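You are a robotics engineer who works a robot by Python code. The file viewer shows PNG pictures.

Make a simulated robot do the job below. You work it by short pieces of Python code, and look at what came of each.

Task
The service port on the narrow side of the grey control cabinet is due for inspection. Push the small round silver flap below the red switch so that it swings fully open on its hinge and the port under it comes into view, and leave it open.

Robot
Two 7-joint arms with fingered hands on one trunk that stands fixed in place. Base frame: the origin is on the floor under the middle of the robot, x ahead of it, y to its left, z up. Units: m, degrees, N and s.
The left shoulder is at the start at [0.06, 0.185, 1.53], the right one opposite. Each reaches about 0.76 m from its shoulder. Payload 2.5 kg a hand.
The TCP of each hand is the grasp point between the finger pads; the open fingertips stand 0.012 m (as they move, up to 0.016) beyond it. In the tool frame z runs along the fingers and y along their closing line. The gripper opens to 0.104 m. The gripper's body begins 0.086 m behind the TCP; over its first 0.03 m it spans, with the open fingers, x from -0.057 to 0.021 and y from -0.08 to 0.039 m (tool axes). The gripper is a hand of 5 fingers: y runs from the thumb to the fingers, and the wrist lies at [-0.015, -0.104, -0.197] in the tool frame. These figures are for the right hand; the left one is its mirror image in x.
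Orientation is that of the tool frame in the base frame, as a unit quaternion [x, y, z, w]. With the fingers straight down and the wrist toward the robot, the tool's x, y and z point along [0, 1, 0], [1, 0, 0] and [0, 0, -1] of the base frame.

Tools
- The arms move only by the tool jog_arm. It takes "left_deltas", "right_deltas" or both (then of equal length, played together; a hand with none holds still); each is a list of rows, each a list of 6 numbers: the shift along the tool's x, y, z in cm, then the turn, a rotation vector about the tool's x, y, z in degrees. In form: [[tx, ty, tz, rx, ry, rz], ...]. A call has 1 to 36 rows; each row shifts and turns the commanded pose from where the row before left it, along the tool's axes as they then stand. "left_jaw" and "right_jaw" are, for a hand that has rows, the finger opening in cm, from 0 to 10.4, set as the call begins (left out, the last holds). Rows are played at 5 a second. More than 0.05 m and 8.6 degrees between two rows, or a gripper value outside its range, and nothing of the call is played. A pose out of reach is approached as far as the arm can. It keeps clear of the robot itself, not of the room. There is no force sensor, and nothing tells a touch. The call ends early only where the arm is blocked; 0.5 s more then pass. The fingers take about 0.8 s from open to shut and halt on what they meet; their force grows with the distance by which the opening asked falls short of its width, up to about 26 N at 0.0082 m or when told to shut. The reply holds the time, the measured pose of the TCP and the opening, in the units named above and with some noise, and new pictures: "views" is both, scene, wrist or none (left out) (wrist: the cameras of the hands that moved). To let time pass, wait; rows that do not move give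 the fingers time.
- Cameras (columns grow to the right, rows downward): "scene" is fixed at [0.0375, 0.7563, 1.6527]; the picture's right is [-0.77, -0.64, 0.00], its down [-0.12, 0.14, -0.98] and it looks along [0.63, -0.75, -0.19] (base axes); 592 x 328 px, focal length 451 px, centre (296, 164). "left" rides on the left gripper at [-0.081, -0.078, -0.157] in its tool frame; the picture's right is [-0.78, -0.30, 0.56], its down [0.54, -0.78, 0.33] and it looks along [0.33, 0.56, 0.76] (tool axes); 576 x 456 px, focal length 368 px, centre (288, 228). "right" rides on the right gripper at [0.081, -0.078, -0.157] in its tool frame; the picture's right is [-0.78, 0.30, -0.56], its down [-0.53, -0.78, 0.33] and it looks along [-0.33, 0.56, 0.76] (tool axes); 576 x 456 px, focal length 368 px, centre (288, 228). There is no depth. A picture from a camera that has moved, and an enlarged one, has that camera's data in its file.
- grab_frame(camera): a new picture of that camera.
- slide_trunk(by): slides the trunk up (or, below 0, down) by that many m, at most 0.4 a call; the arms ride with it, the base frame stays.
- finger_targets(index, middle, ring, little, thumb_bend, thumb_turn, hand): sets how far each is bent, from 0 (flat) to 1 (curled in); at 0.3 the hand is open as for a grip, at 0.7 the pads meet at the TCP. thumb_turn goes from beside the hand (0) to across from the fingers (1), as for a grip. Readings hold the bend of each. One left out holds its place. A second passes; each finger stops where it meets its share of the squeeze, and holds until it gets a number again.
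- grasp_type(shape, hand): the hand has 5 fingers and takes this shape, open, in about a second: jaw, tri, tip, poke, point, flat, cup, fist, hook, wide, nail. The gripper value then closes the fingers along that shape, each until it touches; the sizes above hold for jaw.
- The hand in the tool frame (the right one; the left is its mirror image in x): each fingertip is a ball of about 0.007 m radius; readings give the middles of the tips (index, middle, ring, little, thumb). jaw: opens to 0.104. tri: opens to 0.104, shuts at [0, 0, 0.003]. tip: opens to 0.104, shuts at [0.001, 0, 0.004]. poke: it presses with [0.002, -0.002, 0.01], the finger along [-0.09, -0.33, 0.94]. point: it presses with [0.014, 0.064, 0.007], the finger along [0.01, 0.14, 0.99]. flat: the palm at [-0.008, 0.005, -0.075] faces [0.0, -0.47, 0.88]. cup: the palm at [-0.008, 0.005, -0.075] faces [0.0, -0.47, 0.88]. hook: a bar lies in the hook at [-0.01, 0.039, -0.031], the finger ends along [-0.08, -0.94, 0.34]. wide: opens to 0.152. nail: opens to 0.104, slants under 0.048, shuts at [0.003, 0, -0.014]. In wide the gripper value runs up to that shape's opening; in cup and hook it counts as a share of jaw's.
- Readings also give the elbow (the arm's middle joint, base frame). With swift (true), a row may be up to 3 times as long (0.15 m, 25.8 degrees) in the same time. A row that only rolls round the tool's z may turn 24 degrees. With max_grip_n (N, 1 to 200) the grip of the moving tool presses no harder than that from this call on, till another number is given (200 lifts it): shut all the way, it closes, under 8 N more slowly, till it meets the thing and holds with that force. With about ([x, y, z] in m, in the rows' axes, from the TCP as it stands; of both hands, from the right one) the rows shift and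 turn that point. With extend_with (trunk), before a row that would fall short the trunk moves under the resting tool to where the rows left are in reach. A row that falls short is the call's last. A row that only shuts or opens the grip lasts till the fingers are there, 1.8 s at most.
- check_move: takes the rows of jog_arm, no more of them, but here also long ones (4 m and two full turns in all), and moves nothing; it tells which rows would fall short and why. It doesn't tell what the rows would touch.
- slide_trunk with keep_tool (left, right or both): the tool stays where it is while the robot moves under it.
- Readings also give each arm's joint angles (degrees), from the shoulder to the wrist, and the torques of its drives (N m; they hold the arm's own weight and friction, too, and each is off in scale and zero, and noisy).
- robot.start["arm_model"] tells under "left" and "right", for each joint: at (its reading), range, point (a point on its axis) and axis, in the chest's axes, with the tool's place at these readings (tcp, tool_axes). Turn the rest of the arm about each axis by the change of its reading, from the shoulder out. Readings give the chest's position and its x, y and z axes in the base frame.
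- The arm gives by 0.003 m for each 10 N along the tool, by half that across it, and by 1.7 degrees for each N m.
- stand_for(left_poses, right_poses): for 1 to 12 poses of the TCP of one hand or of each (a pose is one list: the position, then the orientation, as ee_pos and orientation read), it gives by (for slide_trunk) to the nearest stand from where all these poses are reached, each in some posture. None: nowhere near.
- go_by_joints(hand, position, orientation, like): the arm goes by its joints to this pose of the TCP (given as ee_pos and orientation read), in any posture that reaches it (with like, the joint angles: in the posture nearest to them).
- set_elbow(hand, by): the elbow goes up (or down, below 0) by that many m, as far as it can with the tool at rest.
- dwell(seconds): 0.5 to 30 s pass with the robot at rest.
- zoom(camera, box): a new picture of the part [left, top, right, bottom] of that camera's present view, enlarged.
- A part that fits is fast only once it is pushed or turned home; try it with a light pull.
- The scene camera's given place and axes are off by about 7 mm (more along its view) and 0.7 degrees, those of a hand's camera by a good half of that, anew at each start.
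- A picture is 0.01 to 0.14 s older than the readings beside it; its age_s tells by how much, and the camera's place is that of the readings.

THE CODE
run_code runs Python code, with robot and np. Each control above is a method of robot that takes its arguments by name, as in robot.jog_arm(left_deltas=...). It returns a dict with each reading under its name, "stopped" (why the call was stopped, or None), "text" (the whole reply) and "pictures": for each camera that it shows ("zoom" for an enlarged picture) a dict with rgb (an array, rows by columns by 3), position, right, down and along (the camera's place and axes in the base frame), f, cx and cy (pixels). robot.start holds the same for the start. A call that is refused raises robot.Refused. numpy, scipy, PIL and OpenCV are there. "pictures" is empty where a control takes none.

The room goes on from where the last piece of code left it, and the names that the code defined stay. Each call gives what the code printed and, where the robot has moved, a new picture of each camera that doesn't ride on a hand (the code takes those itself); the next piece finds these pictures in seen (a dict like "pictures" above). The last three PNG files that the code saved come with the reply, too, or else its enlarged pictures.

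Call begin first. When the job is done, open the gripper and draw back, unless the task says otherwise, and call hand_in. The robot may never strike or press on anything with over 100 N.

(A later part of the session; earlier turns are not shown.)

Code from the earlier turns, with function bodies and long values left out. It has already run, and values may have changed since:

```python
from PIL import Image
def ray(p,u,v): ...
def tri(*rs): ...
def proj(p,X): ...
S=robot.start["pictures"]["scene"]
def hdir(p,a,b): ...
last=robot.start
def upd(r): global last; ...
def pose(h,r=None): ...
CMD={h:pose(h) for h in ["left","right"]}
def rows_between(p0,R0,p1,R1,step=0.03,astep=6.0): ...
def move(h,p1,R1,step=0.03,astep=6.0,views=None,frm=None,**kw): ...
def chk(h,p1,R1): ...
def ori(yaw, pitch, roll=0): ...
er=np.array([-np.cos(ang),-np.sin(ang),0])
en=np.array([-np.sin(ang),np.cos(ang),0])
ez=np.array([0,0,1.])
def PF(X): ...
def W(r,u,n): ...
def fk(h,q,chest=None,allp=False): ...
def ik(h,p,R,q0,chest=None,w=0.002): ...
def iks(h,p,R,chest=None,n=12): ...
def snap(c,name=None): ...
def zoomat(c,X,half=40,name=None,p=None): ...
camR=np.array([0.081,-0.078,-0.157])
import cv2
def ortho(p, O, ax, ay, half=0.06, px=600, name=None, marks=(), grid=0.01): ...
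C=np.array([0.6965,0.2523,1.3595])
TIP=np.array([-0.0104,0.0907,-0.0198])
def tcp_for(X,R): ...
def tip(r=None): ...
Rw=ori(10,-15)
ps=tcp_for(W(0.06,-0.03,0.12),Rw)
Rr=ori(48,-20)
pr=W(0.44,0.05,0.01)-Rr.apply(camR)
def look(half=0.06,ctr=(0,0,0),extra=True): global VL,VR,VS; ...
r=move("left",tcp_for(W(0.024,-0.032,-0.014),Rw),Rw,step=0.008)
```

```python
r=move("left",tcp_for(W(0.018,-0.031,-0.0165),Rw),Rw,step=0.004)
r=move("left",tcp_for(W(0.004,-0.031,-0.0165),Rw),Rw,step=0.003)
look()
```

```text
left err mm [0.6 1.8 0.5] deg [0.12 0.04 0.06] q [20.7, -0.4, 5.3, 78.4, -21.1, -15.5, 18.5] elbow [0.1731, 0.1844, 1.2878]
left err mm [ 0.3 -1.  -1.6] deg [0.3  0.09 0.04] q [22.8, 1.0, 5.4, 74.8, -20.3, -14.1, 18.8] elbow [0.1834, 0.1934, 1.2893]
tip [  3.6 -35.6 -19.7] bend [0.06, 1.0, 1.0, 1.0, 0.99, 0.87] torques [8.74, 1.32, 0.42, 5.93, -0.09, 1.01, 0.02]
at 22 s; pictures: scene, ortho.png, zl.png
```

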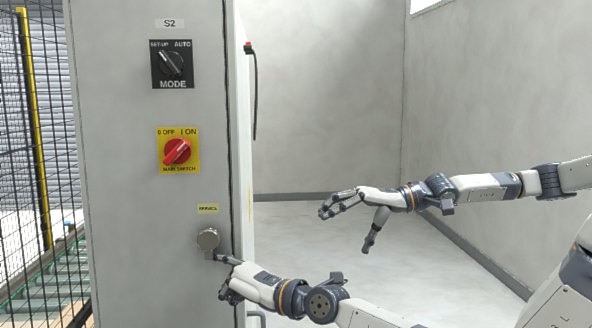

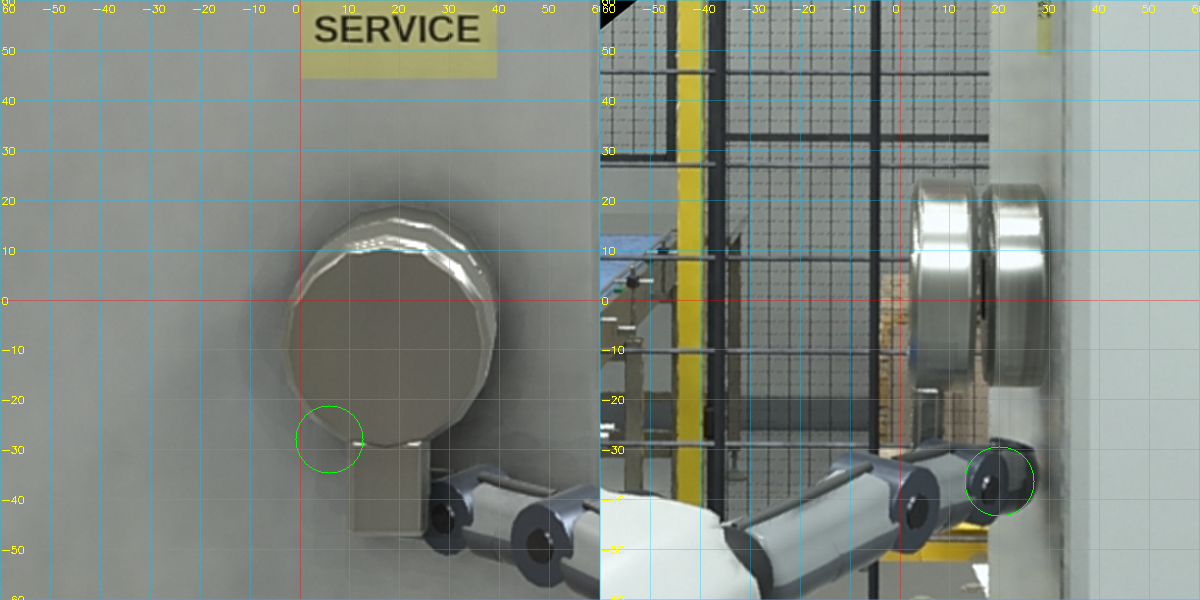

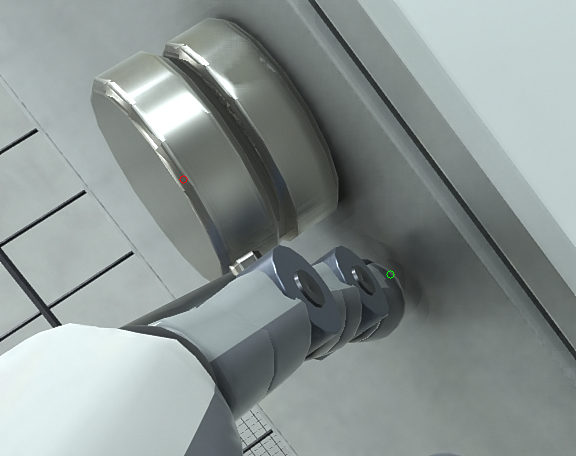

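```python
r=move("left",tcp_for(W(0.003,-0.030,-0.0105),Rw),Rw,step=0.002)
look()
```

```text
left err mm [ 0.4  0.4 -0.5] deg [ 0.35 -0.09 -0.03] q [22.0, 2.3, 4.8, 76.1, -19.0, -14.8, 18.9] elbow [0.1792, 0.1985, 1.2911]
tip [  2.5 -24.2 -11.2] bend [0.0, 1.0, 1.0, 1.0, 0.99, 0.87] torques [9.11, 0.74, 0.67, 6.18, -0.17, 1.34, 0.03]
at 24 s; pictures: scene, ortho.png, zl.png
```

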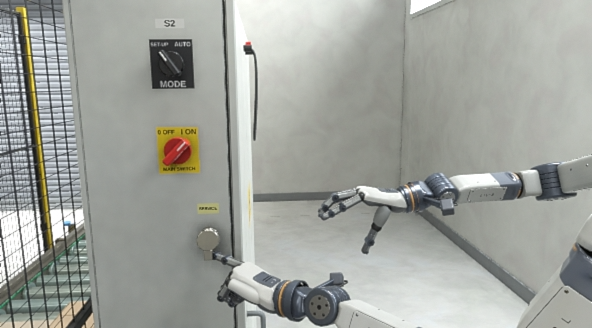

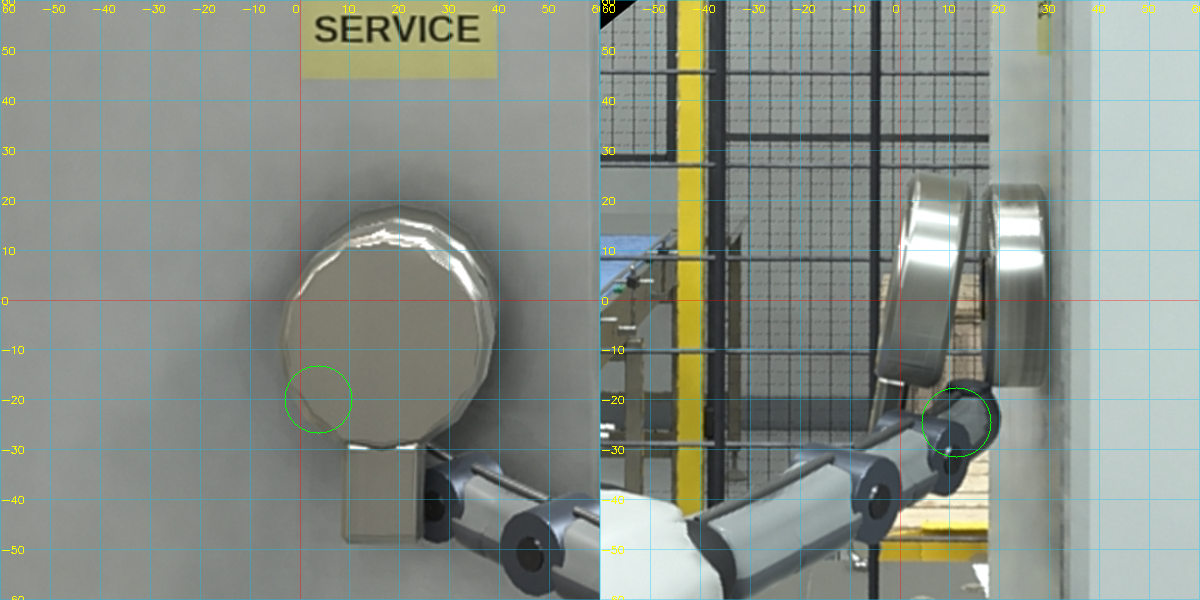

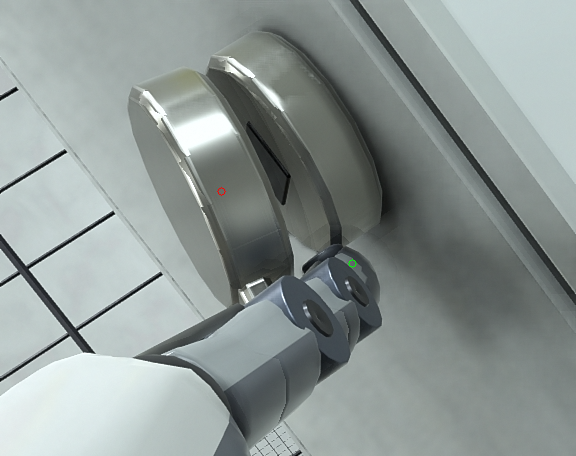

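```python
Hh=np.array([0.0255,-0.0155]) # u,n
def arc(a0,a1,rad,rr=0.003,da=4,R=None,H=None):
    H=Hh if H is None else H; R=R or Rw
    n=int(np.ceil(abs(a1-a0)/da));rows=[];p0,R0=CMD["left"]
    for a in np.linspace(a0,a1,n+1)[1:]:
        X=W(rr,H[0]-rad*np.cos(np.radians(a)),H[1]+rad*np.sin(np.radians(a)))
        p1=tcp_for(X,R);rows+=rows_between(p0,R0,p1,R,0.006,3);p0,R0=p1,R
    r=upd(robot.jog_arm(left_deltas=rows));CMD["left"]=(p0,R0)
    print(r["stopped"],"err",np.round((pose("left")[0]-p0)*1000,1),r["left_joint angles"],r["left_fingertips"][0])
    return r
r=arc(5,27,0.0555,rr=0.001,da=3)
look(0.07,(0,0.01,0.01))
```

```text
None err [ 1.   0.9 -1. ] [19.4, 6.5, 3.2, 80.7, -14.8, -17.3, 19.4] [-0.004, 0.1004, -0.0315]
tip [-2.3 -9.9 15.7] bend [0.0, 1.0, 1.0, 1.0, 0.99, 0.87] torques [8.65, 1.85, 1.09, 5.9, -0.13, 1.24, 0.01]
at 26 s; pictures: scene, ortho.png, zl.png
```

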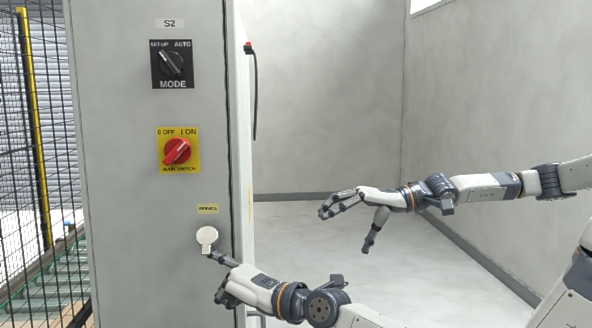

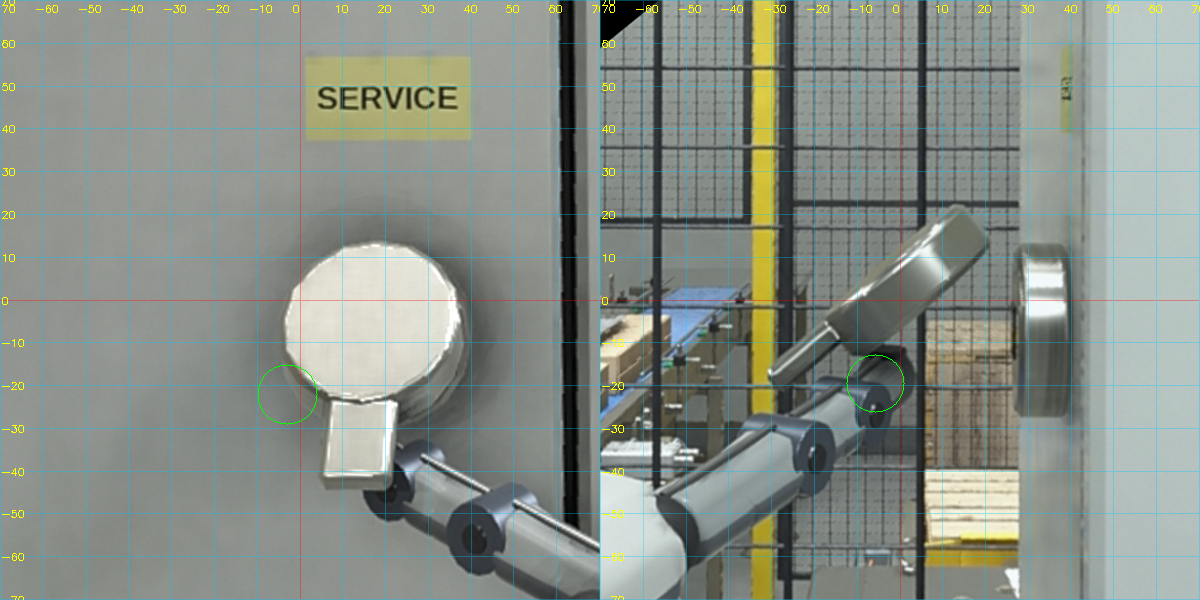

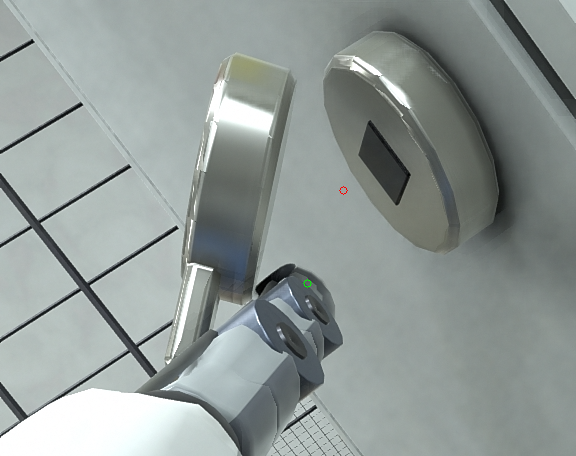

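```python
r=upd(robot.dwell(seconds=1.0));print(r["left_bend"],r["left_fingertips"],PF(tip()))
a=zoomat("left",tip(),38,name="a");b=zoomat("right",W(0,-0.005,0.015),28,name="b")
```

```text
[0.0, 1.0, 1.0, 1.0, 0.99, 0.87] [[0.0007, 0.1054, -0.0394], [0.0098, -0.0067, -0.0569], [0.0252, -0.0101, -0.0628], [0.0366, -0.0105, -0.0666], [-0.0168, 0.031, -0.0272]] [-0.0032 -0.0006  0.0211]
at 27 s; pictures: scene, a.png, b.png
```

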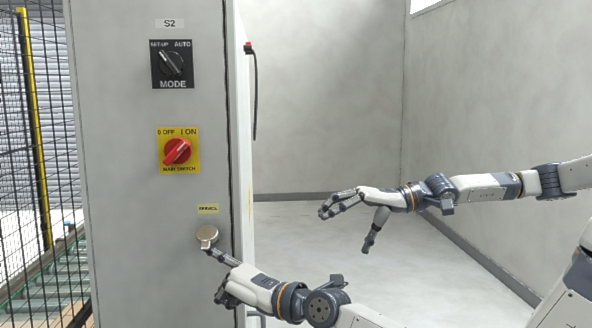

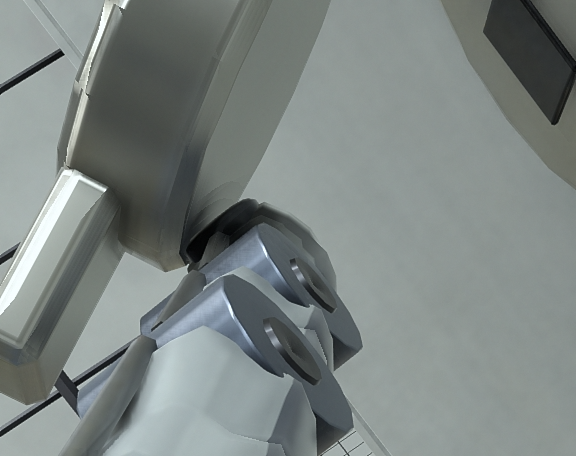

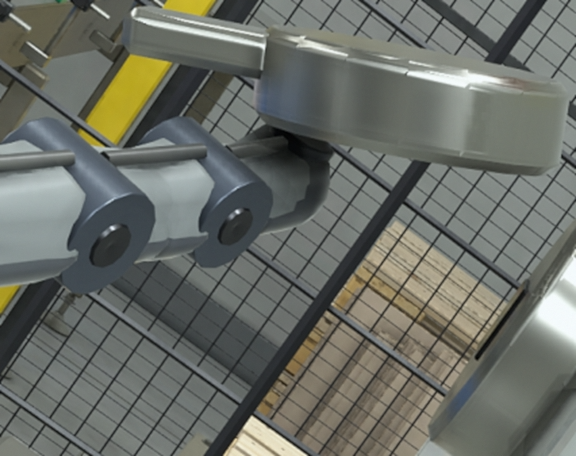

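```python
Hh=np.array([0.0255,-0.011])
def polar():
    t=PF(tip());d=t[1:]-Hh
    return np.hypot(*d),np.degrees(np.arctan2(d[1],-d[0])),t[0]
def step(da,rad=0.042,rr=-0.001):
    global TIP
    TIP=np.array(last["left_fingertips"][0])
    t=PF(CMD["left"][0]+CMD["left"][1].apply(TIP));d=t[1:]-Hh;a0=np.degrees(np.arctan2(d[1],-d[0]))
    arc(a0,a0+da,rad,rr=rr,da=3)
    print("polar",polar())
step(18)
look(0.07,(0,0.02,0.015))
```

```text
None err [ 0.8  0.2 -1. ] [18.4, 8.0, 2.5, 84.4, -13.0, -20.2, 19.3] [0.0029, 0.109, -0.0508]
polar (np.float64(0.0442501110550575), np.float64(83.43255246756557), np.float64(0.0019215076768958493))
tip [ 1.9 20.4 33. ] bend [0.0, 1.0, 1.0, 1.0, 0.99, 0.87] torques [8.86, 1.83, 0.76, 6.4, -0.1, 1.25, -0.03]
at 29 s; pictures: scene, ortho.png, zl.png
```

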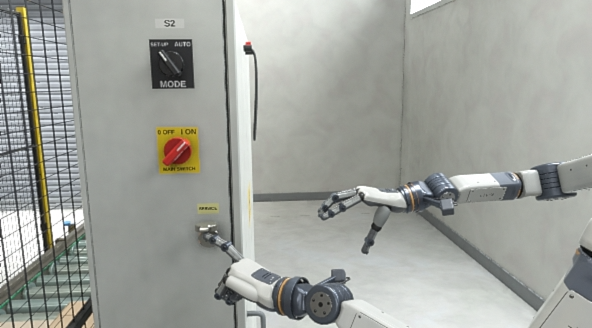

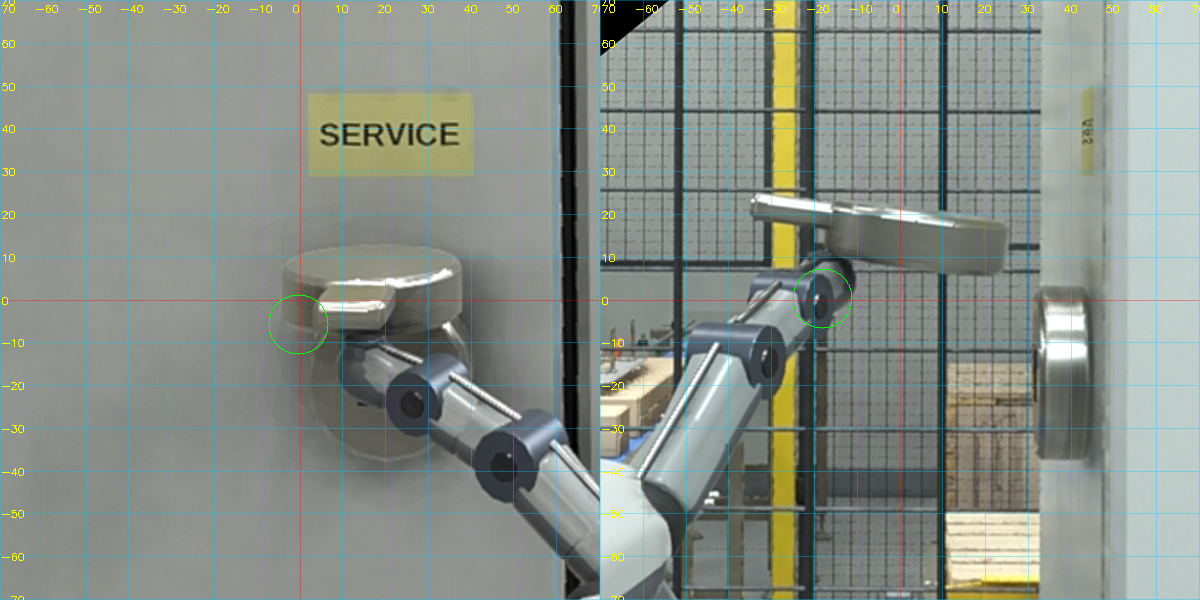

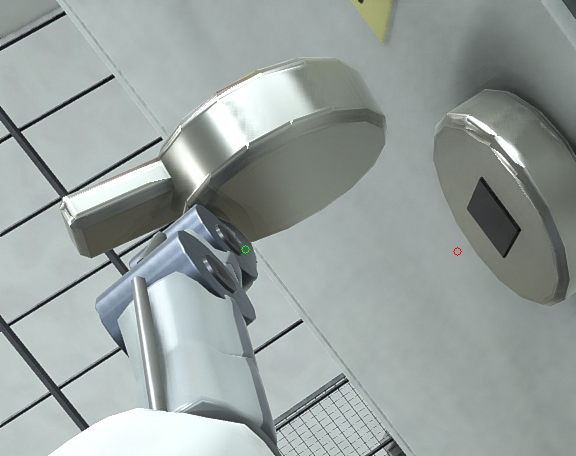

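```python
step(10,rad=0.040,rr=0.0)
look(0.07,(0,0.02,0.015))
```

```text
None err [ 0.5  0.9 -1.2] [19.6, 7.9, 2.2, 84.1, -13.0, -21.1, 19.1] [0.0034, 0.1057, -0.0486]
polar (np.float64(0.0406483637271901), np.float64(87.49780765856981), np.float64(-0.0006399243466285615))
tip [-0.6 23.7 29.6] bend [0.0, 1.0, 1.0, 1.0, 0.99, 0.87] torques [10.04, 2.04, 1.01, 7.6, -0.14, 1.89, 0.04]
at 30 s; pictures: scene, ortho.png, zl.png
```

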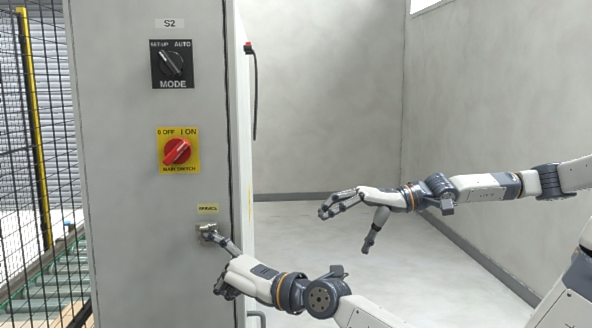

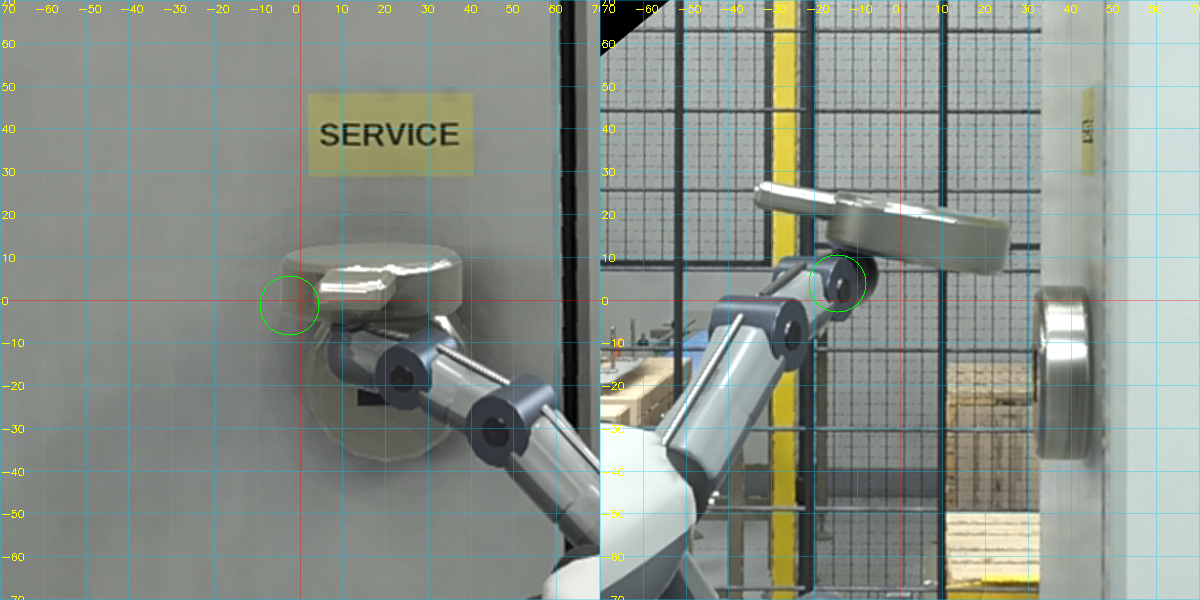

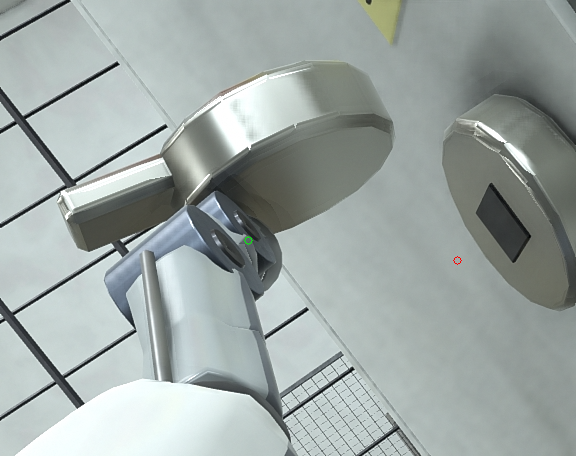

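```python
A0=zoomat("right",W(0,0.03,0.02),32,name="a")
p,R=CMD["left"]
r=move("left",p+0.003*ez-0.0005*en,R,step=0.001)
r=upd(robot.dwell(seconds=0.7));print(r["left_fingertips"][0],r["left_joint torques"],polar())
A1=zoomat("right",W(0,0.03,0.02),32,name="a")
import os;os.remove("a.png")
O=W(0,0.03,0.02)
Image.fromarray(np.hstack([ortho(A,O,-en,ez,0.04) for A in (A0,A1)])).save("cmp.png")
```

```text
left err mm [-1.1  1.6 -2.6] deg [0.16 0.15 0.16] q [19.8, 8.3, 2.1, 84.4, -12.6, -21.6, 19.1] elbow [0.168, 0.225, 1.2882]
[0.0037, 0.1049, -0.0456] [12.42, 1.8, 1.43, 8.77, -0.21, 2.58, 0.11] (np.float64(0.040922028365298756), np.float64(86.54378738222329), np.float64(-0.0014679435473203286))
at 32 s; pictures: scene, cmp.png
```

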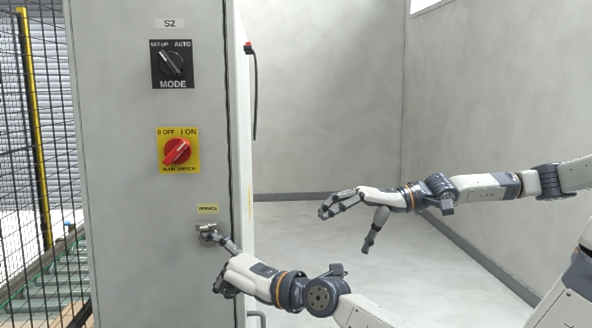

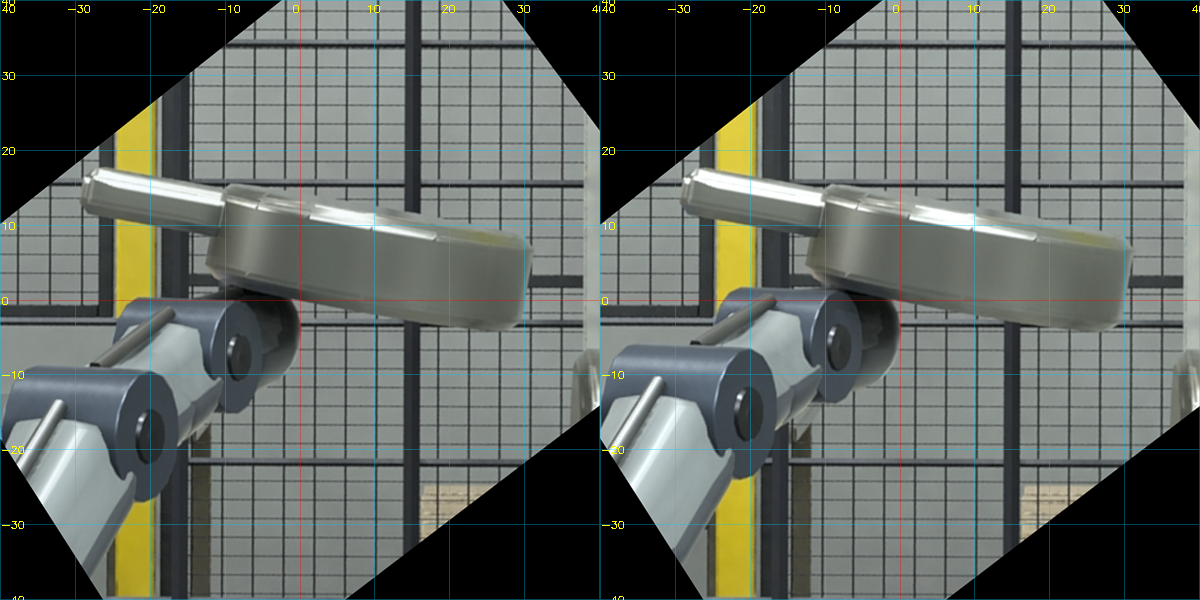

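```python
p,R=CMD["left"]
r=move("left",p-0.03*ez+0.004*en,R,step=0.004)
r=upd(robot.dwell(seconds=1.0));print(r["left_bend"],r["left_fingertips"][0],r["left_joint torques"],polar())
A2=zoomat("right",W(0,0.03,0.02),32,name="a");os.remove("a.png")
Image.fromarray(np.hstack([ortho(A,O,-en,ez,0.04) for A in (A1,A2)])).save("cmp.png")
```

```text
left err mm [ 1.8  0.4 -0.6] deg [ 0.14 -0.11  0.05] q [18.6, 6.8, 3.8, 79.8, -14.4, -15.6, 19.3] elbow [0.1651, 0.2163, 1.2847]
[0.0, 1.0, 1.0, 1.0, 0.99, 0.87] [0.0032, 0.1073, -0.0508] [8.39, 1.58, 0.82, 5.86, -0.05, 1.2, -0.02] (np.float64(0.05010846787044049), np.float64(59.67808693457287), np.float64(-0.00041060928667670157))
at 35 s; pictures: scene, cmp.png
```

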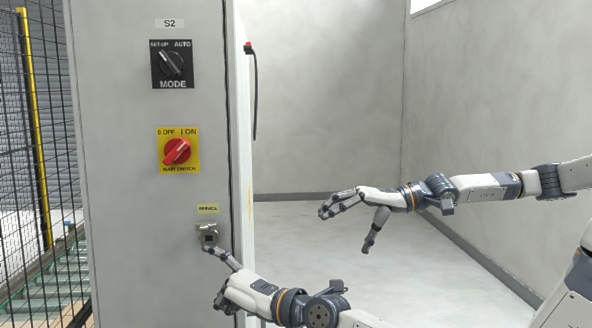

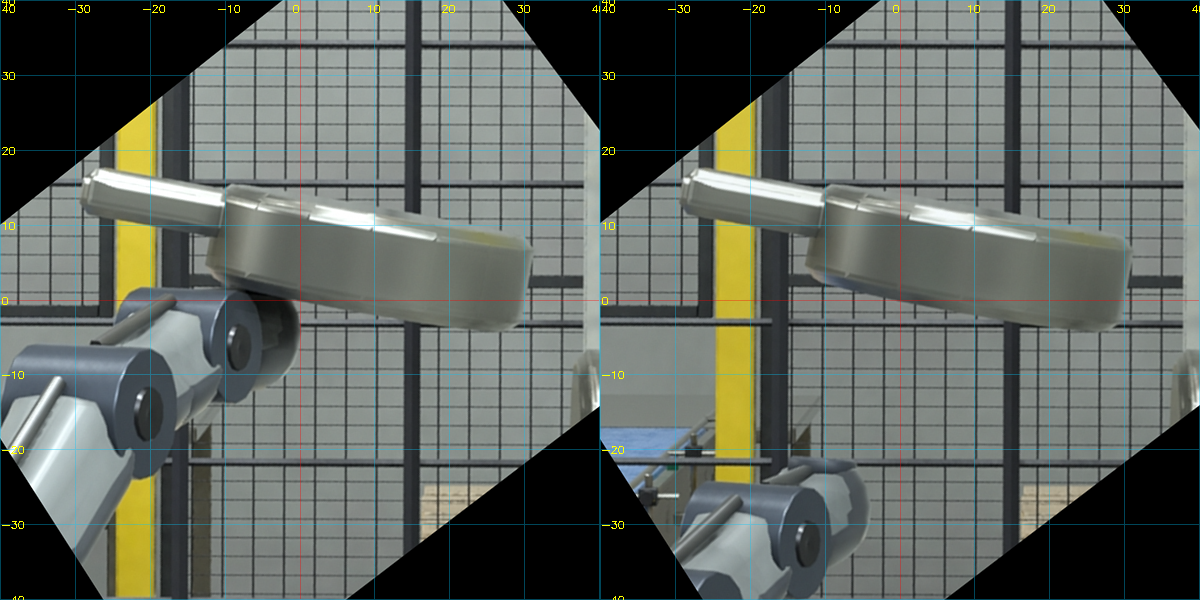

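```python
p,R=CMD["left"]
r=move("left",p+0.05*en-0.01*ez,R,step=0.012)
tgt=p+0.19*en+0.03*er-0.02*ez
print(chk("left",tgt,R))
r=move("left",tgt,R,step=0.025)
r=upd(robot.grasp_type(shape="jaw",hand="left"))
r=upd(robot.dwell(seconds=8));print(r["left_bend"],r["left_grip_width"],r["left_ee_pos"])
A3=zoomat("right",W(0,0.03,0.02),32,name="a");os.remove("a.png")
Image.fromarray(np.hstack([ortho(A,O,-en,ez,0.04) for A in (A1,A3)])).save("cmp.png")
zl=zoomat("left",W(0,0.01,0),50,name="zl")
```

```text
left err mm [0.1 0.  0.4] deg [ 0.14 -0.11  0.05] q [10.5, 13.9, 4.0, 86.5, -8.4, -14.9, 21.1] elbow [0.1282, 0.2468, 1.2767]
every row is in reach
left fingertips at the last pose, as now bent (base frame): [[0.515, 0.386, 1.34], [0.433, 0.378, 1.261], [0.424, 0.392, 1.263], [0.419, 0.403, 1.265], [0.485, 0.36, 1.268]]
left err mm [-0.5  0.3  0.9] deg [ 0.14 -0.11  0.05] q [-17.2, 27.2, 14.6, 102.6, 2.8, -7.4, 26.9] elbow [0.0063, 0.3093, 1.3009]
[0.3, 0.3, 0.3, 0.3, 0.33, 0.97] 0.1034 [0.4806, 0.3768, 1.2275]
at 47 s; pictures: scene, cmp.png, zl.png
```

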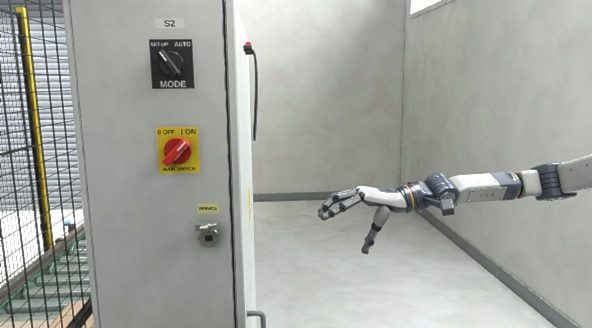

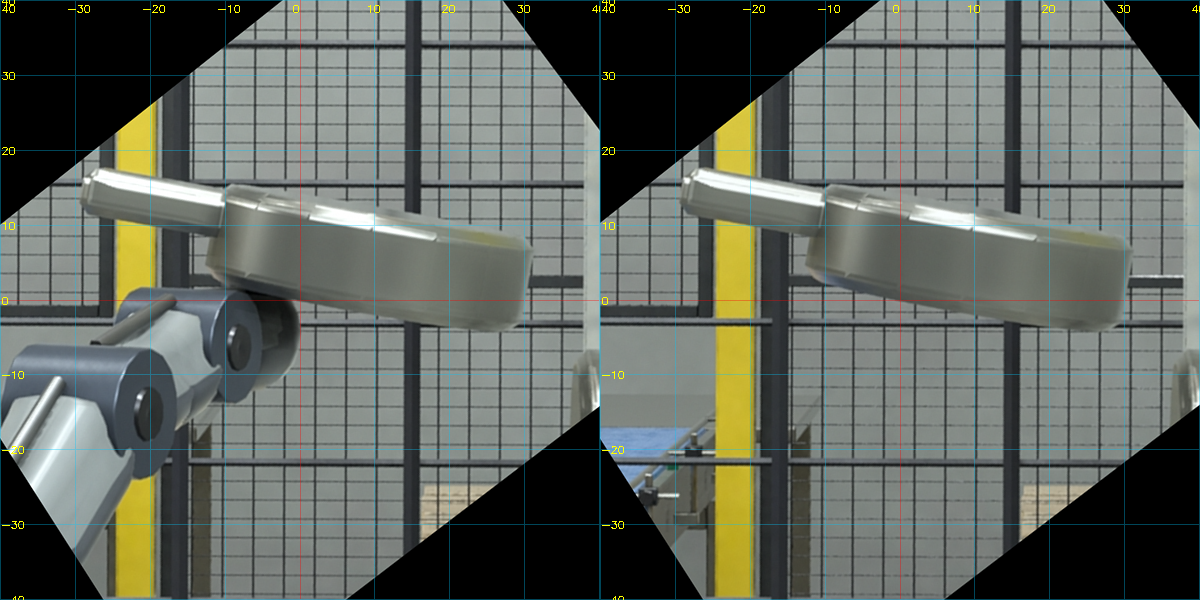

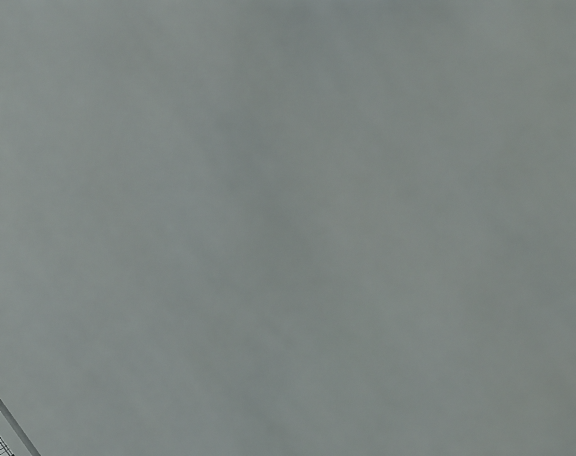

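```python
r=move("right",[0.42,-0.14,1.36],ori(40,-18))
z=robot.zoom(camera="scene",box=[163,200,253,265])["pictures"]["zoom"];Image.fromarray(z["rgb"]).save("final.png")
s=robot.grab_frame(camera="scene")["pictures"]["scene"]["rgb"]
Image.fromarray(np.hstack([S["rgb"][10:280,120:270],s[10:280,120:270]])).resize((900,810),Image.BICUBIC).save("before_after.png")
```

```text
right err mm [-0.5  0.6  0.1] deg [0.06 0.04 0.11] q [-12.9, 77.1, -7.6, 131.8, -158.8, 3.3, -134.2] elbow [0.0671, -0.4465, 1.4651]
at 49 s; pictures: scene, final.png, before_after.png
```

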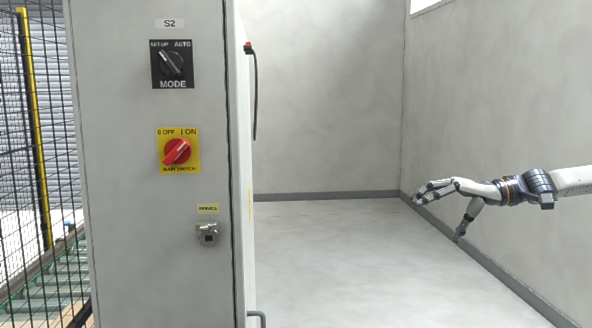

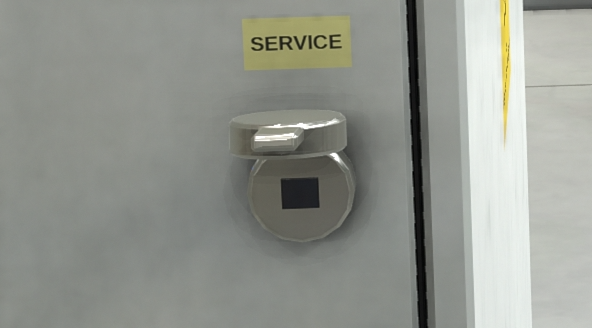

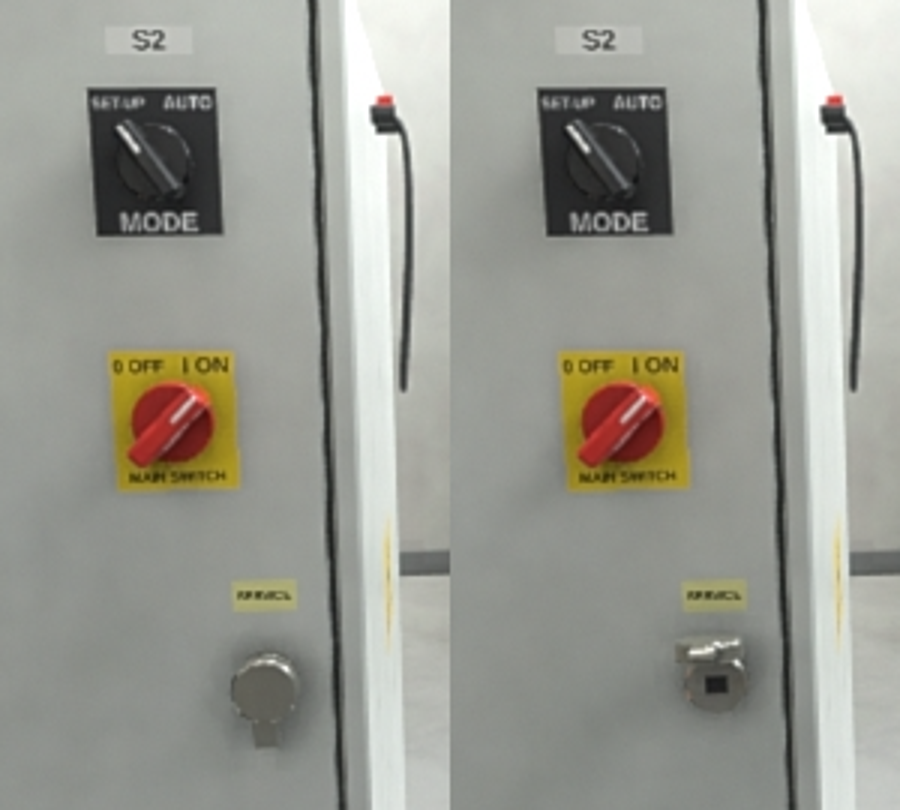

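Request:
hand_in()

```text
Handed in.
```

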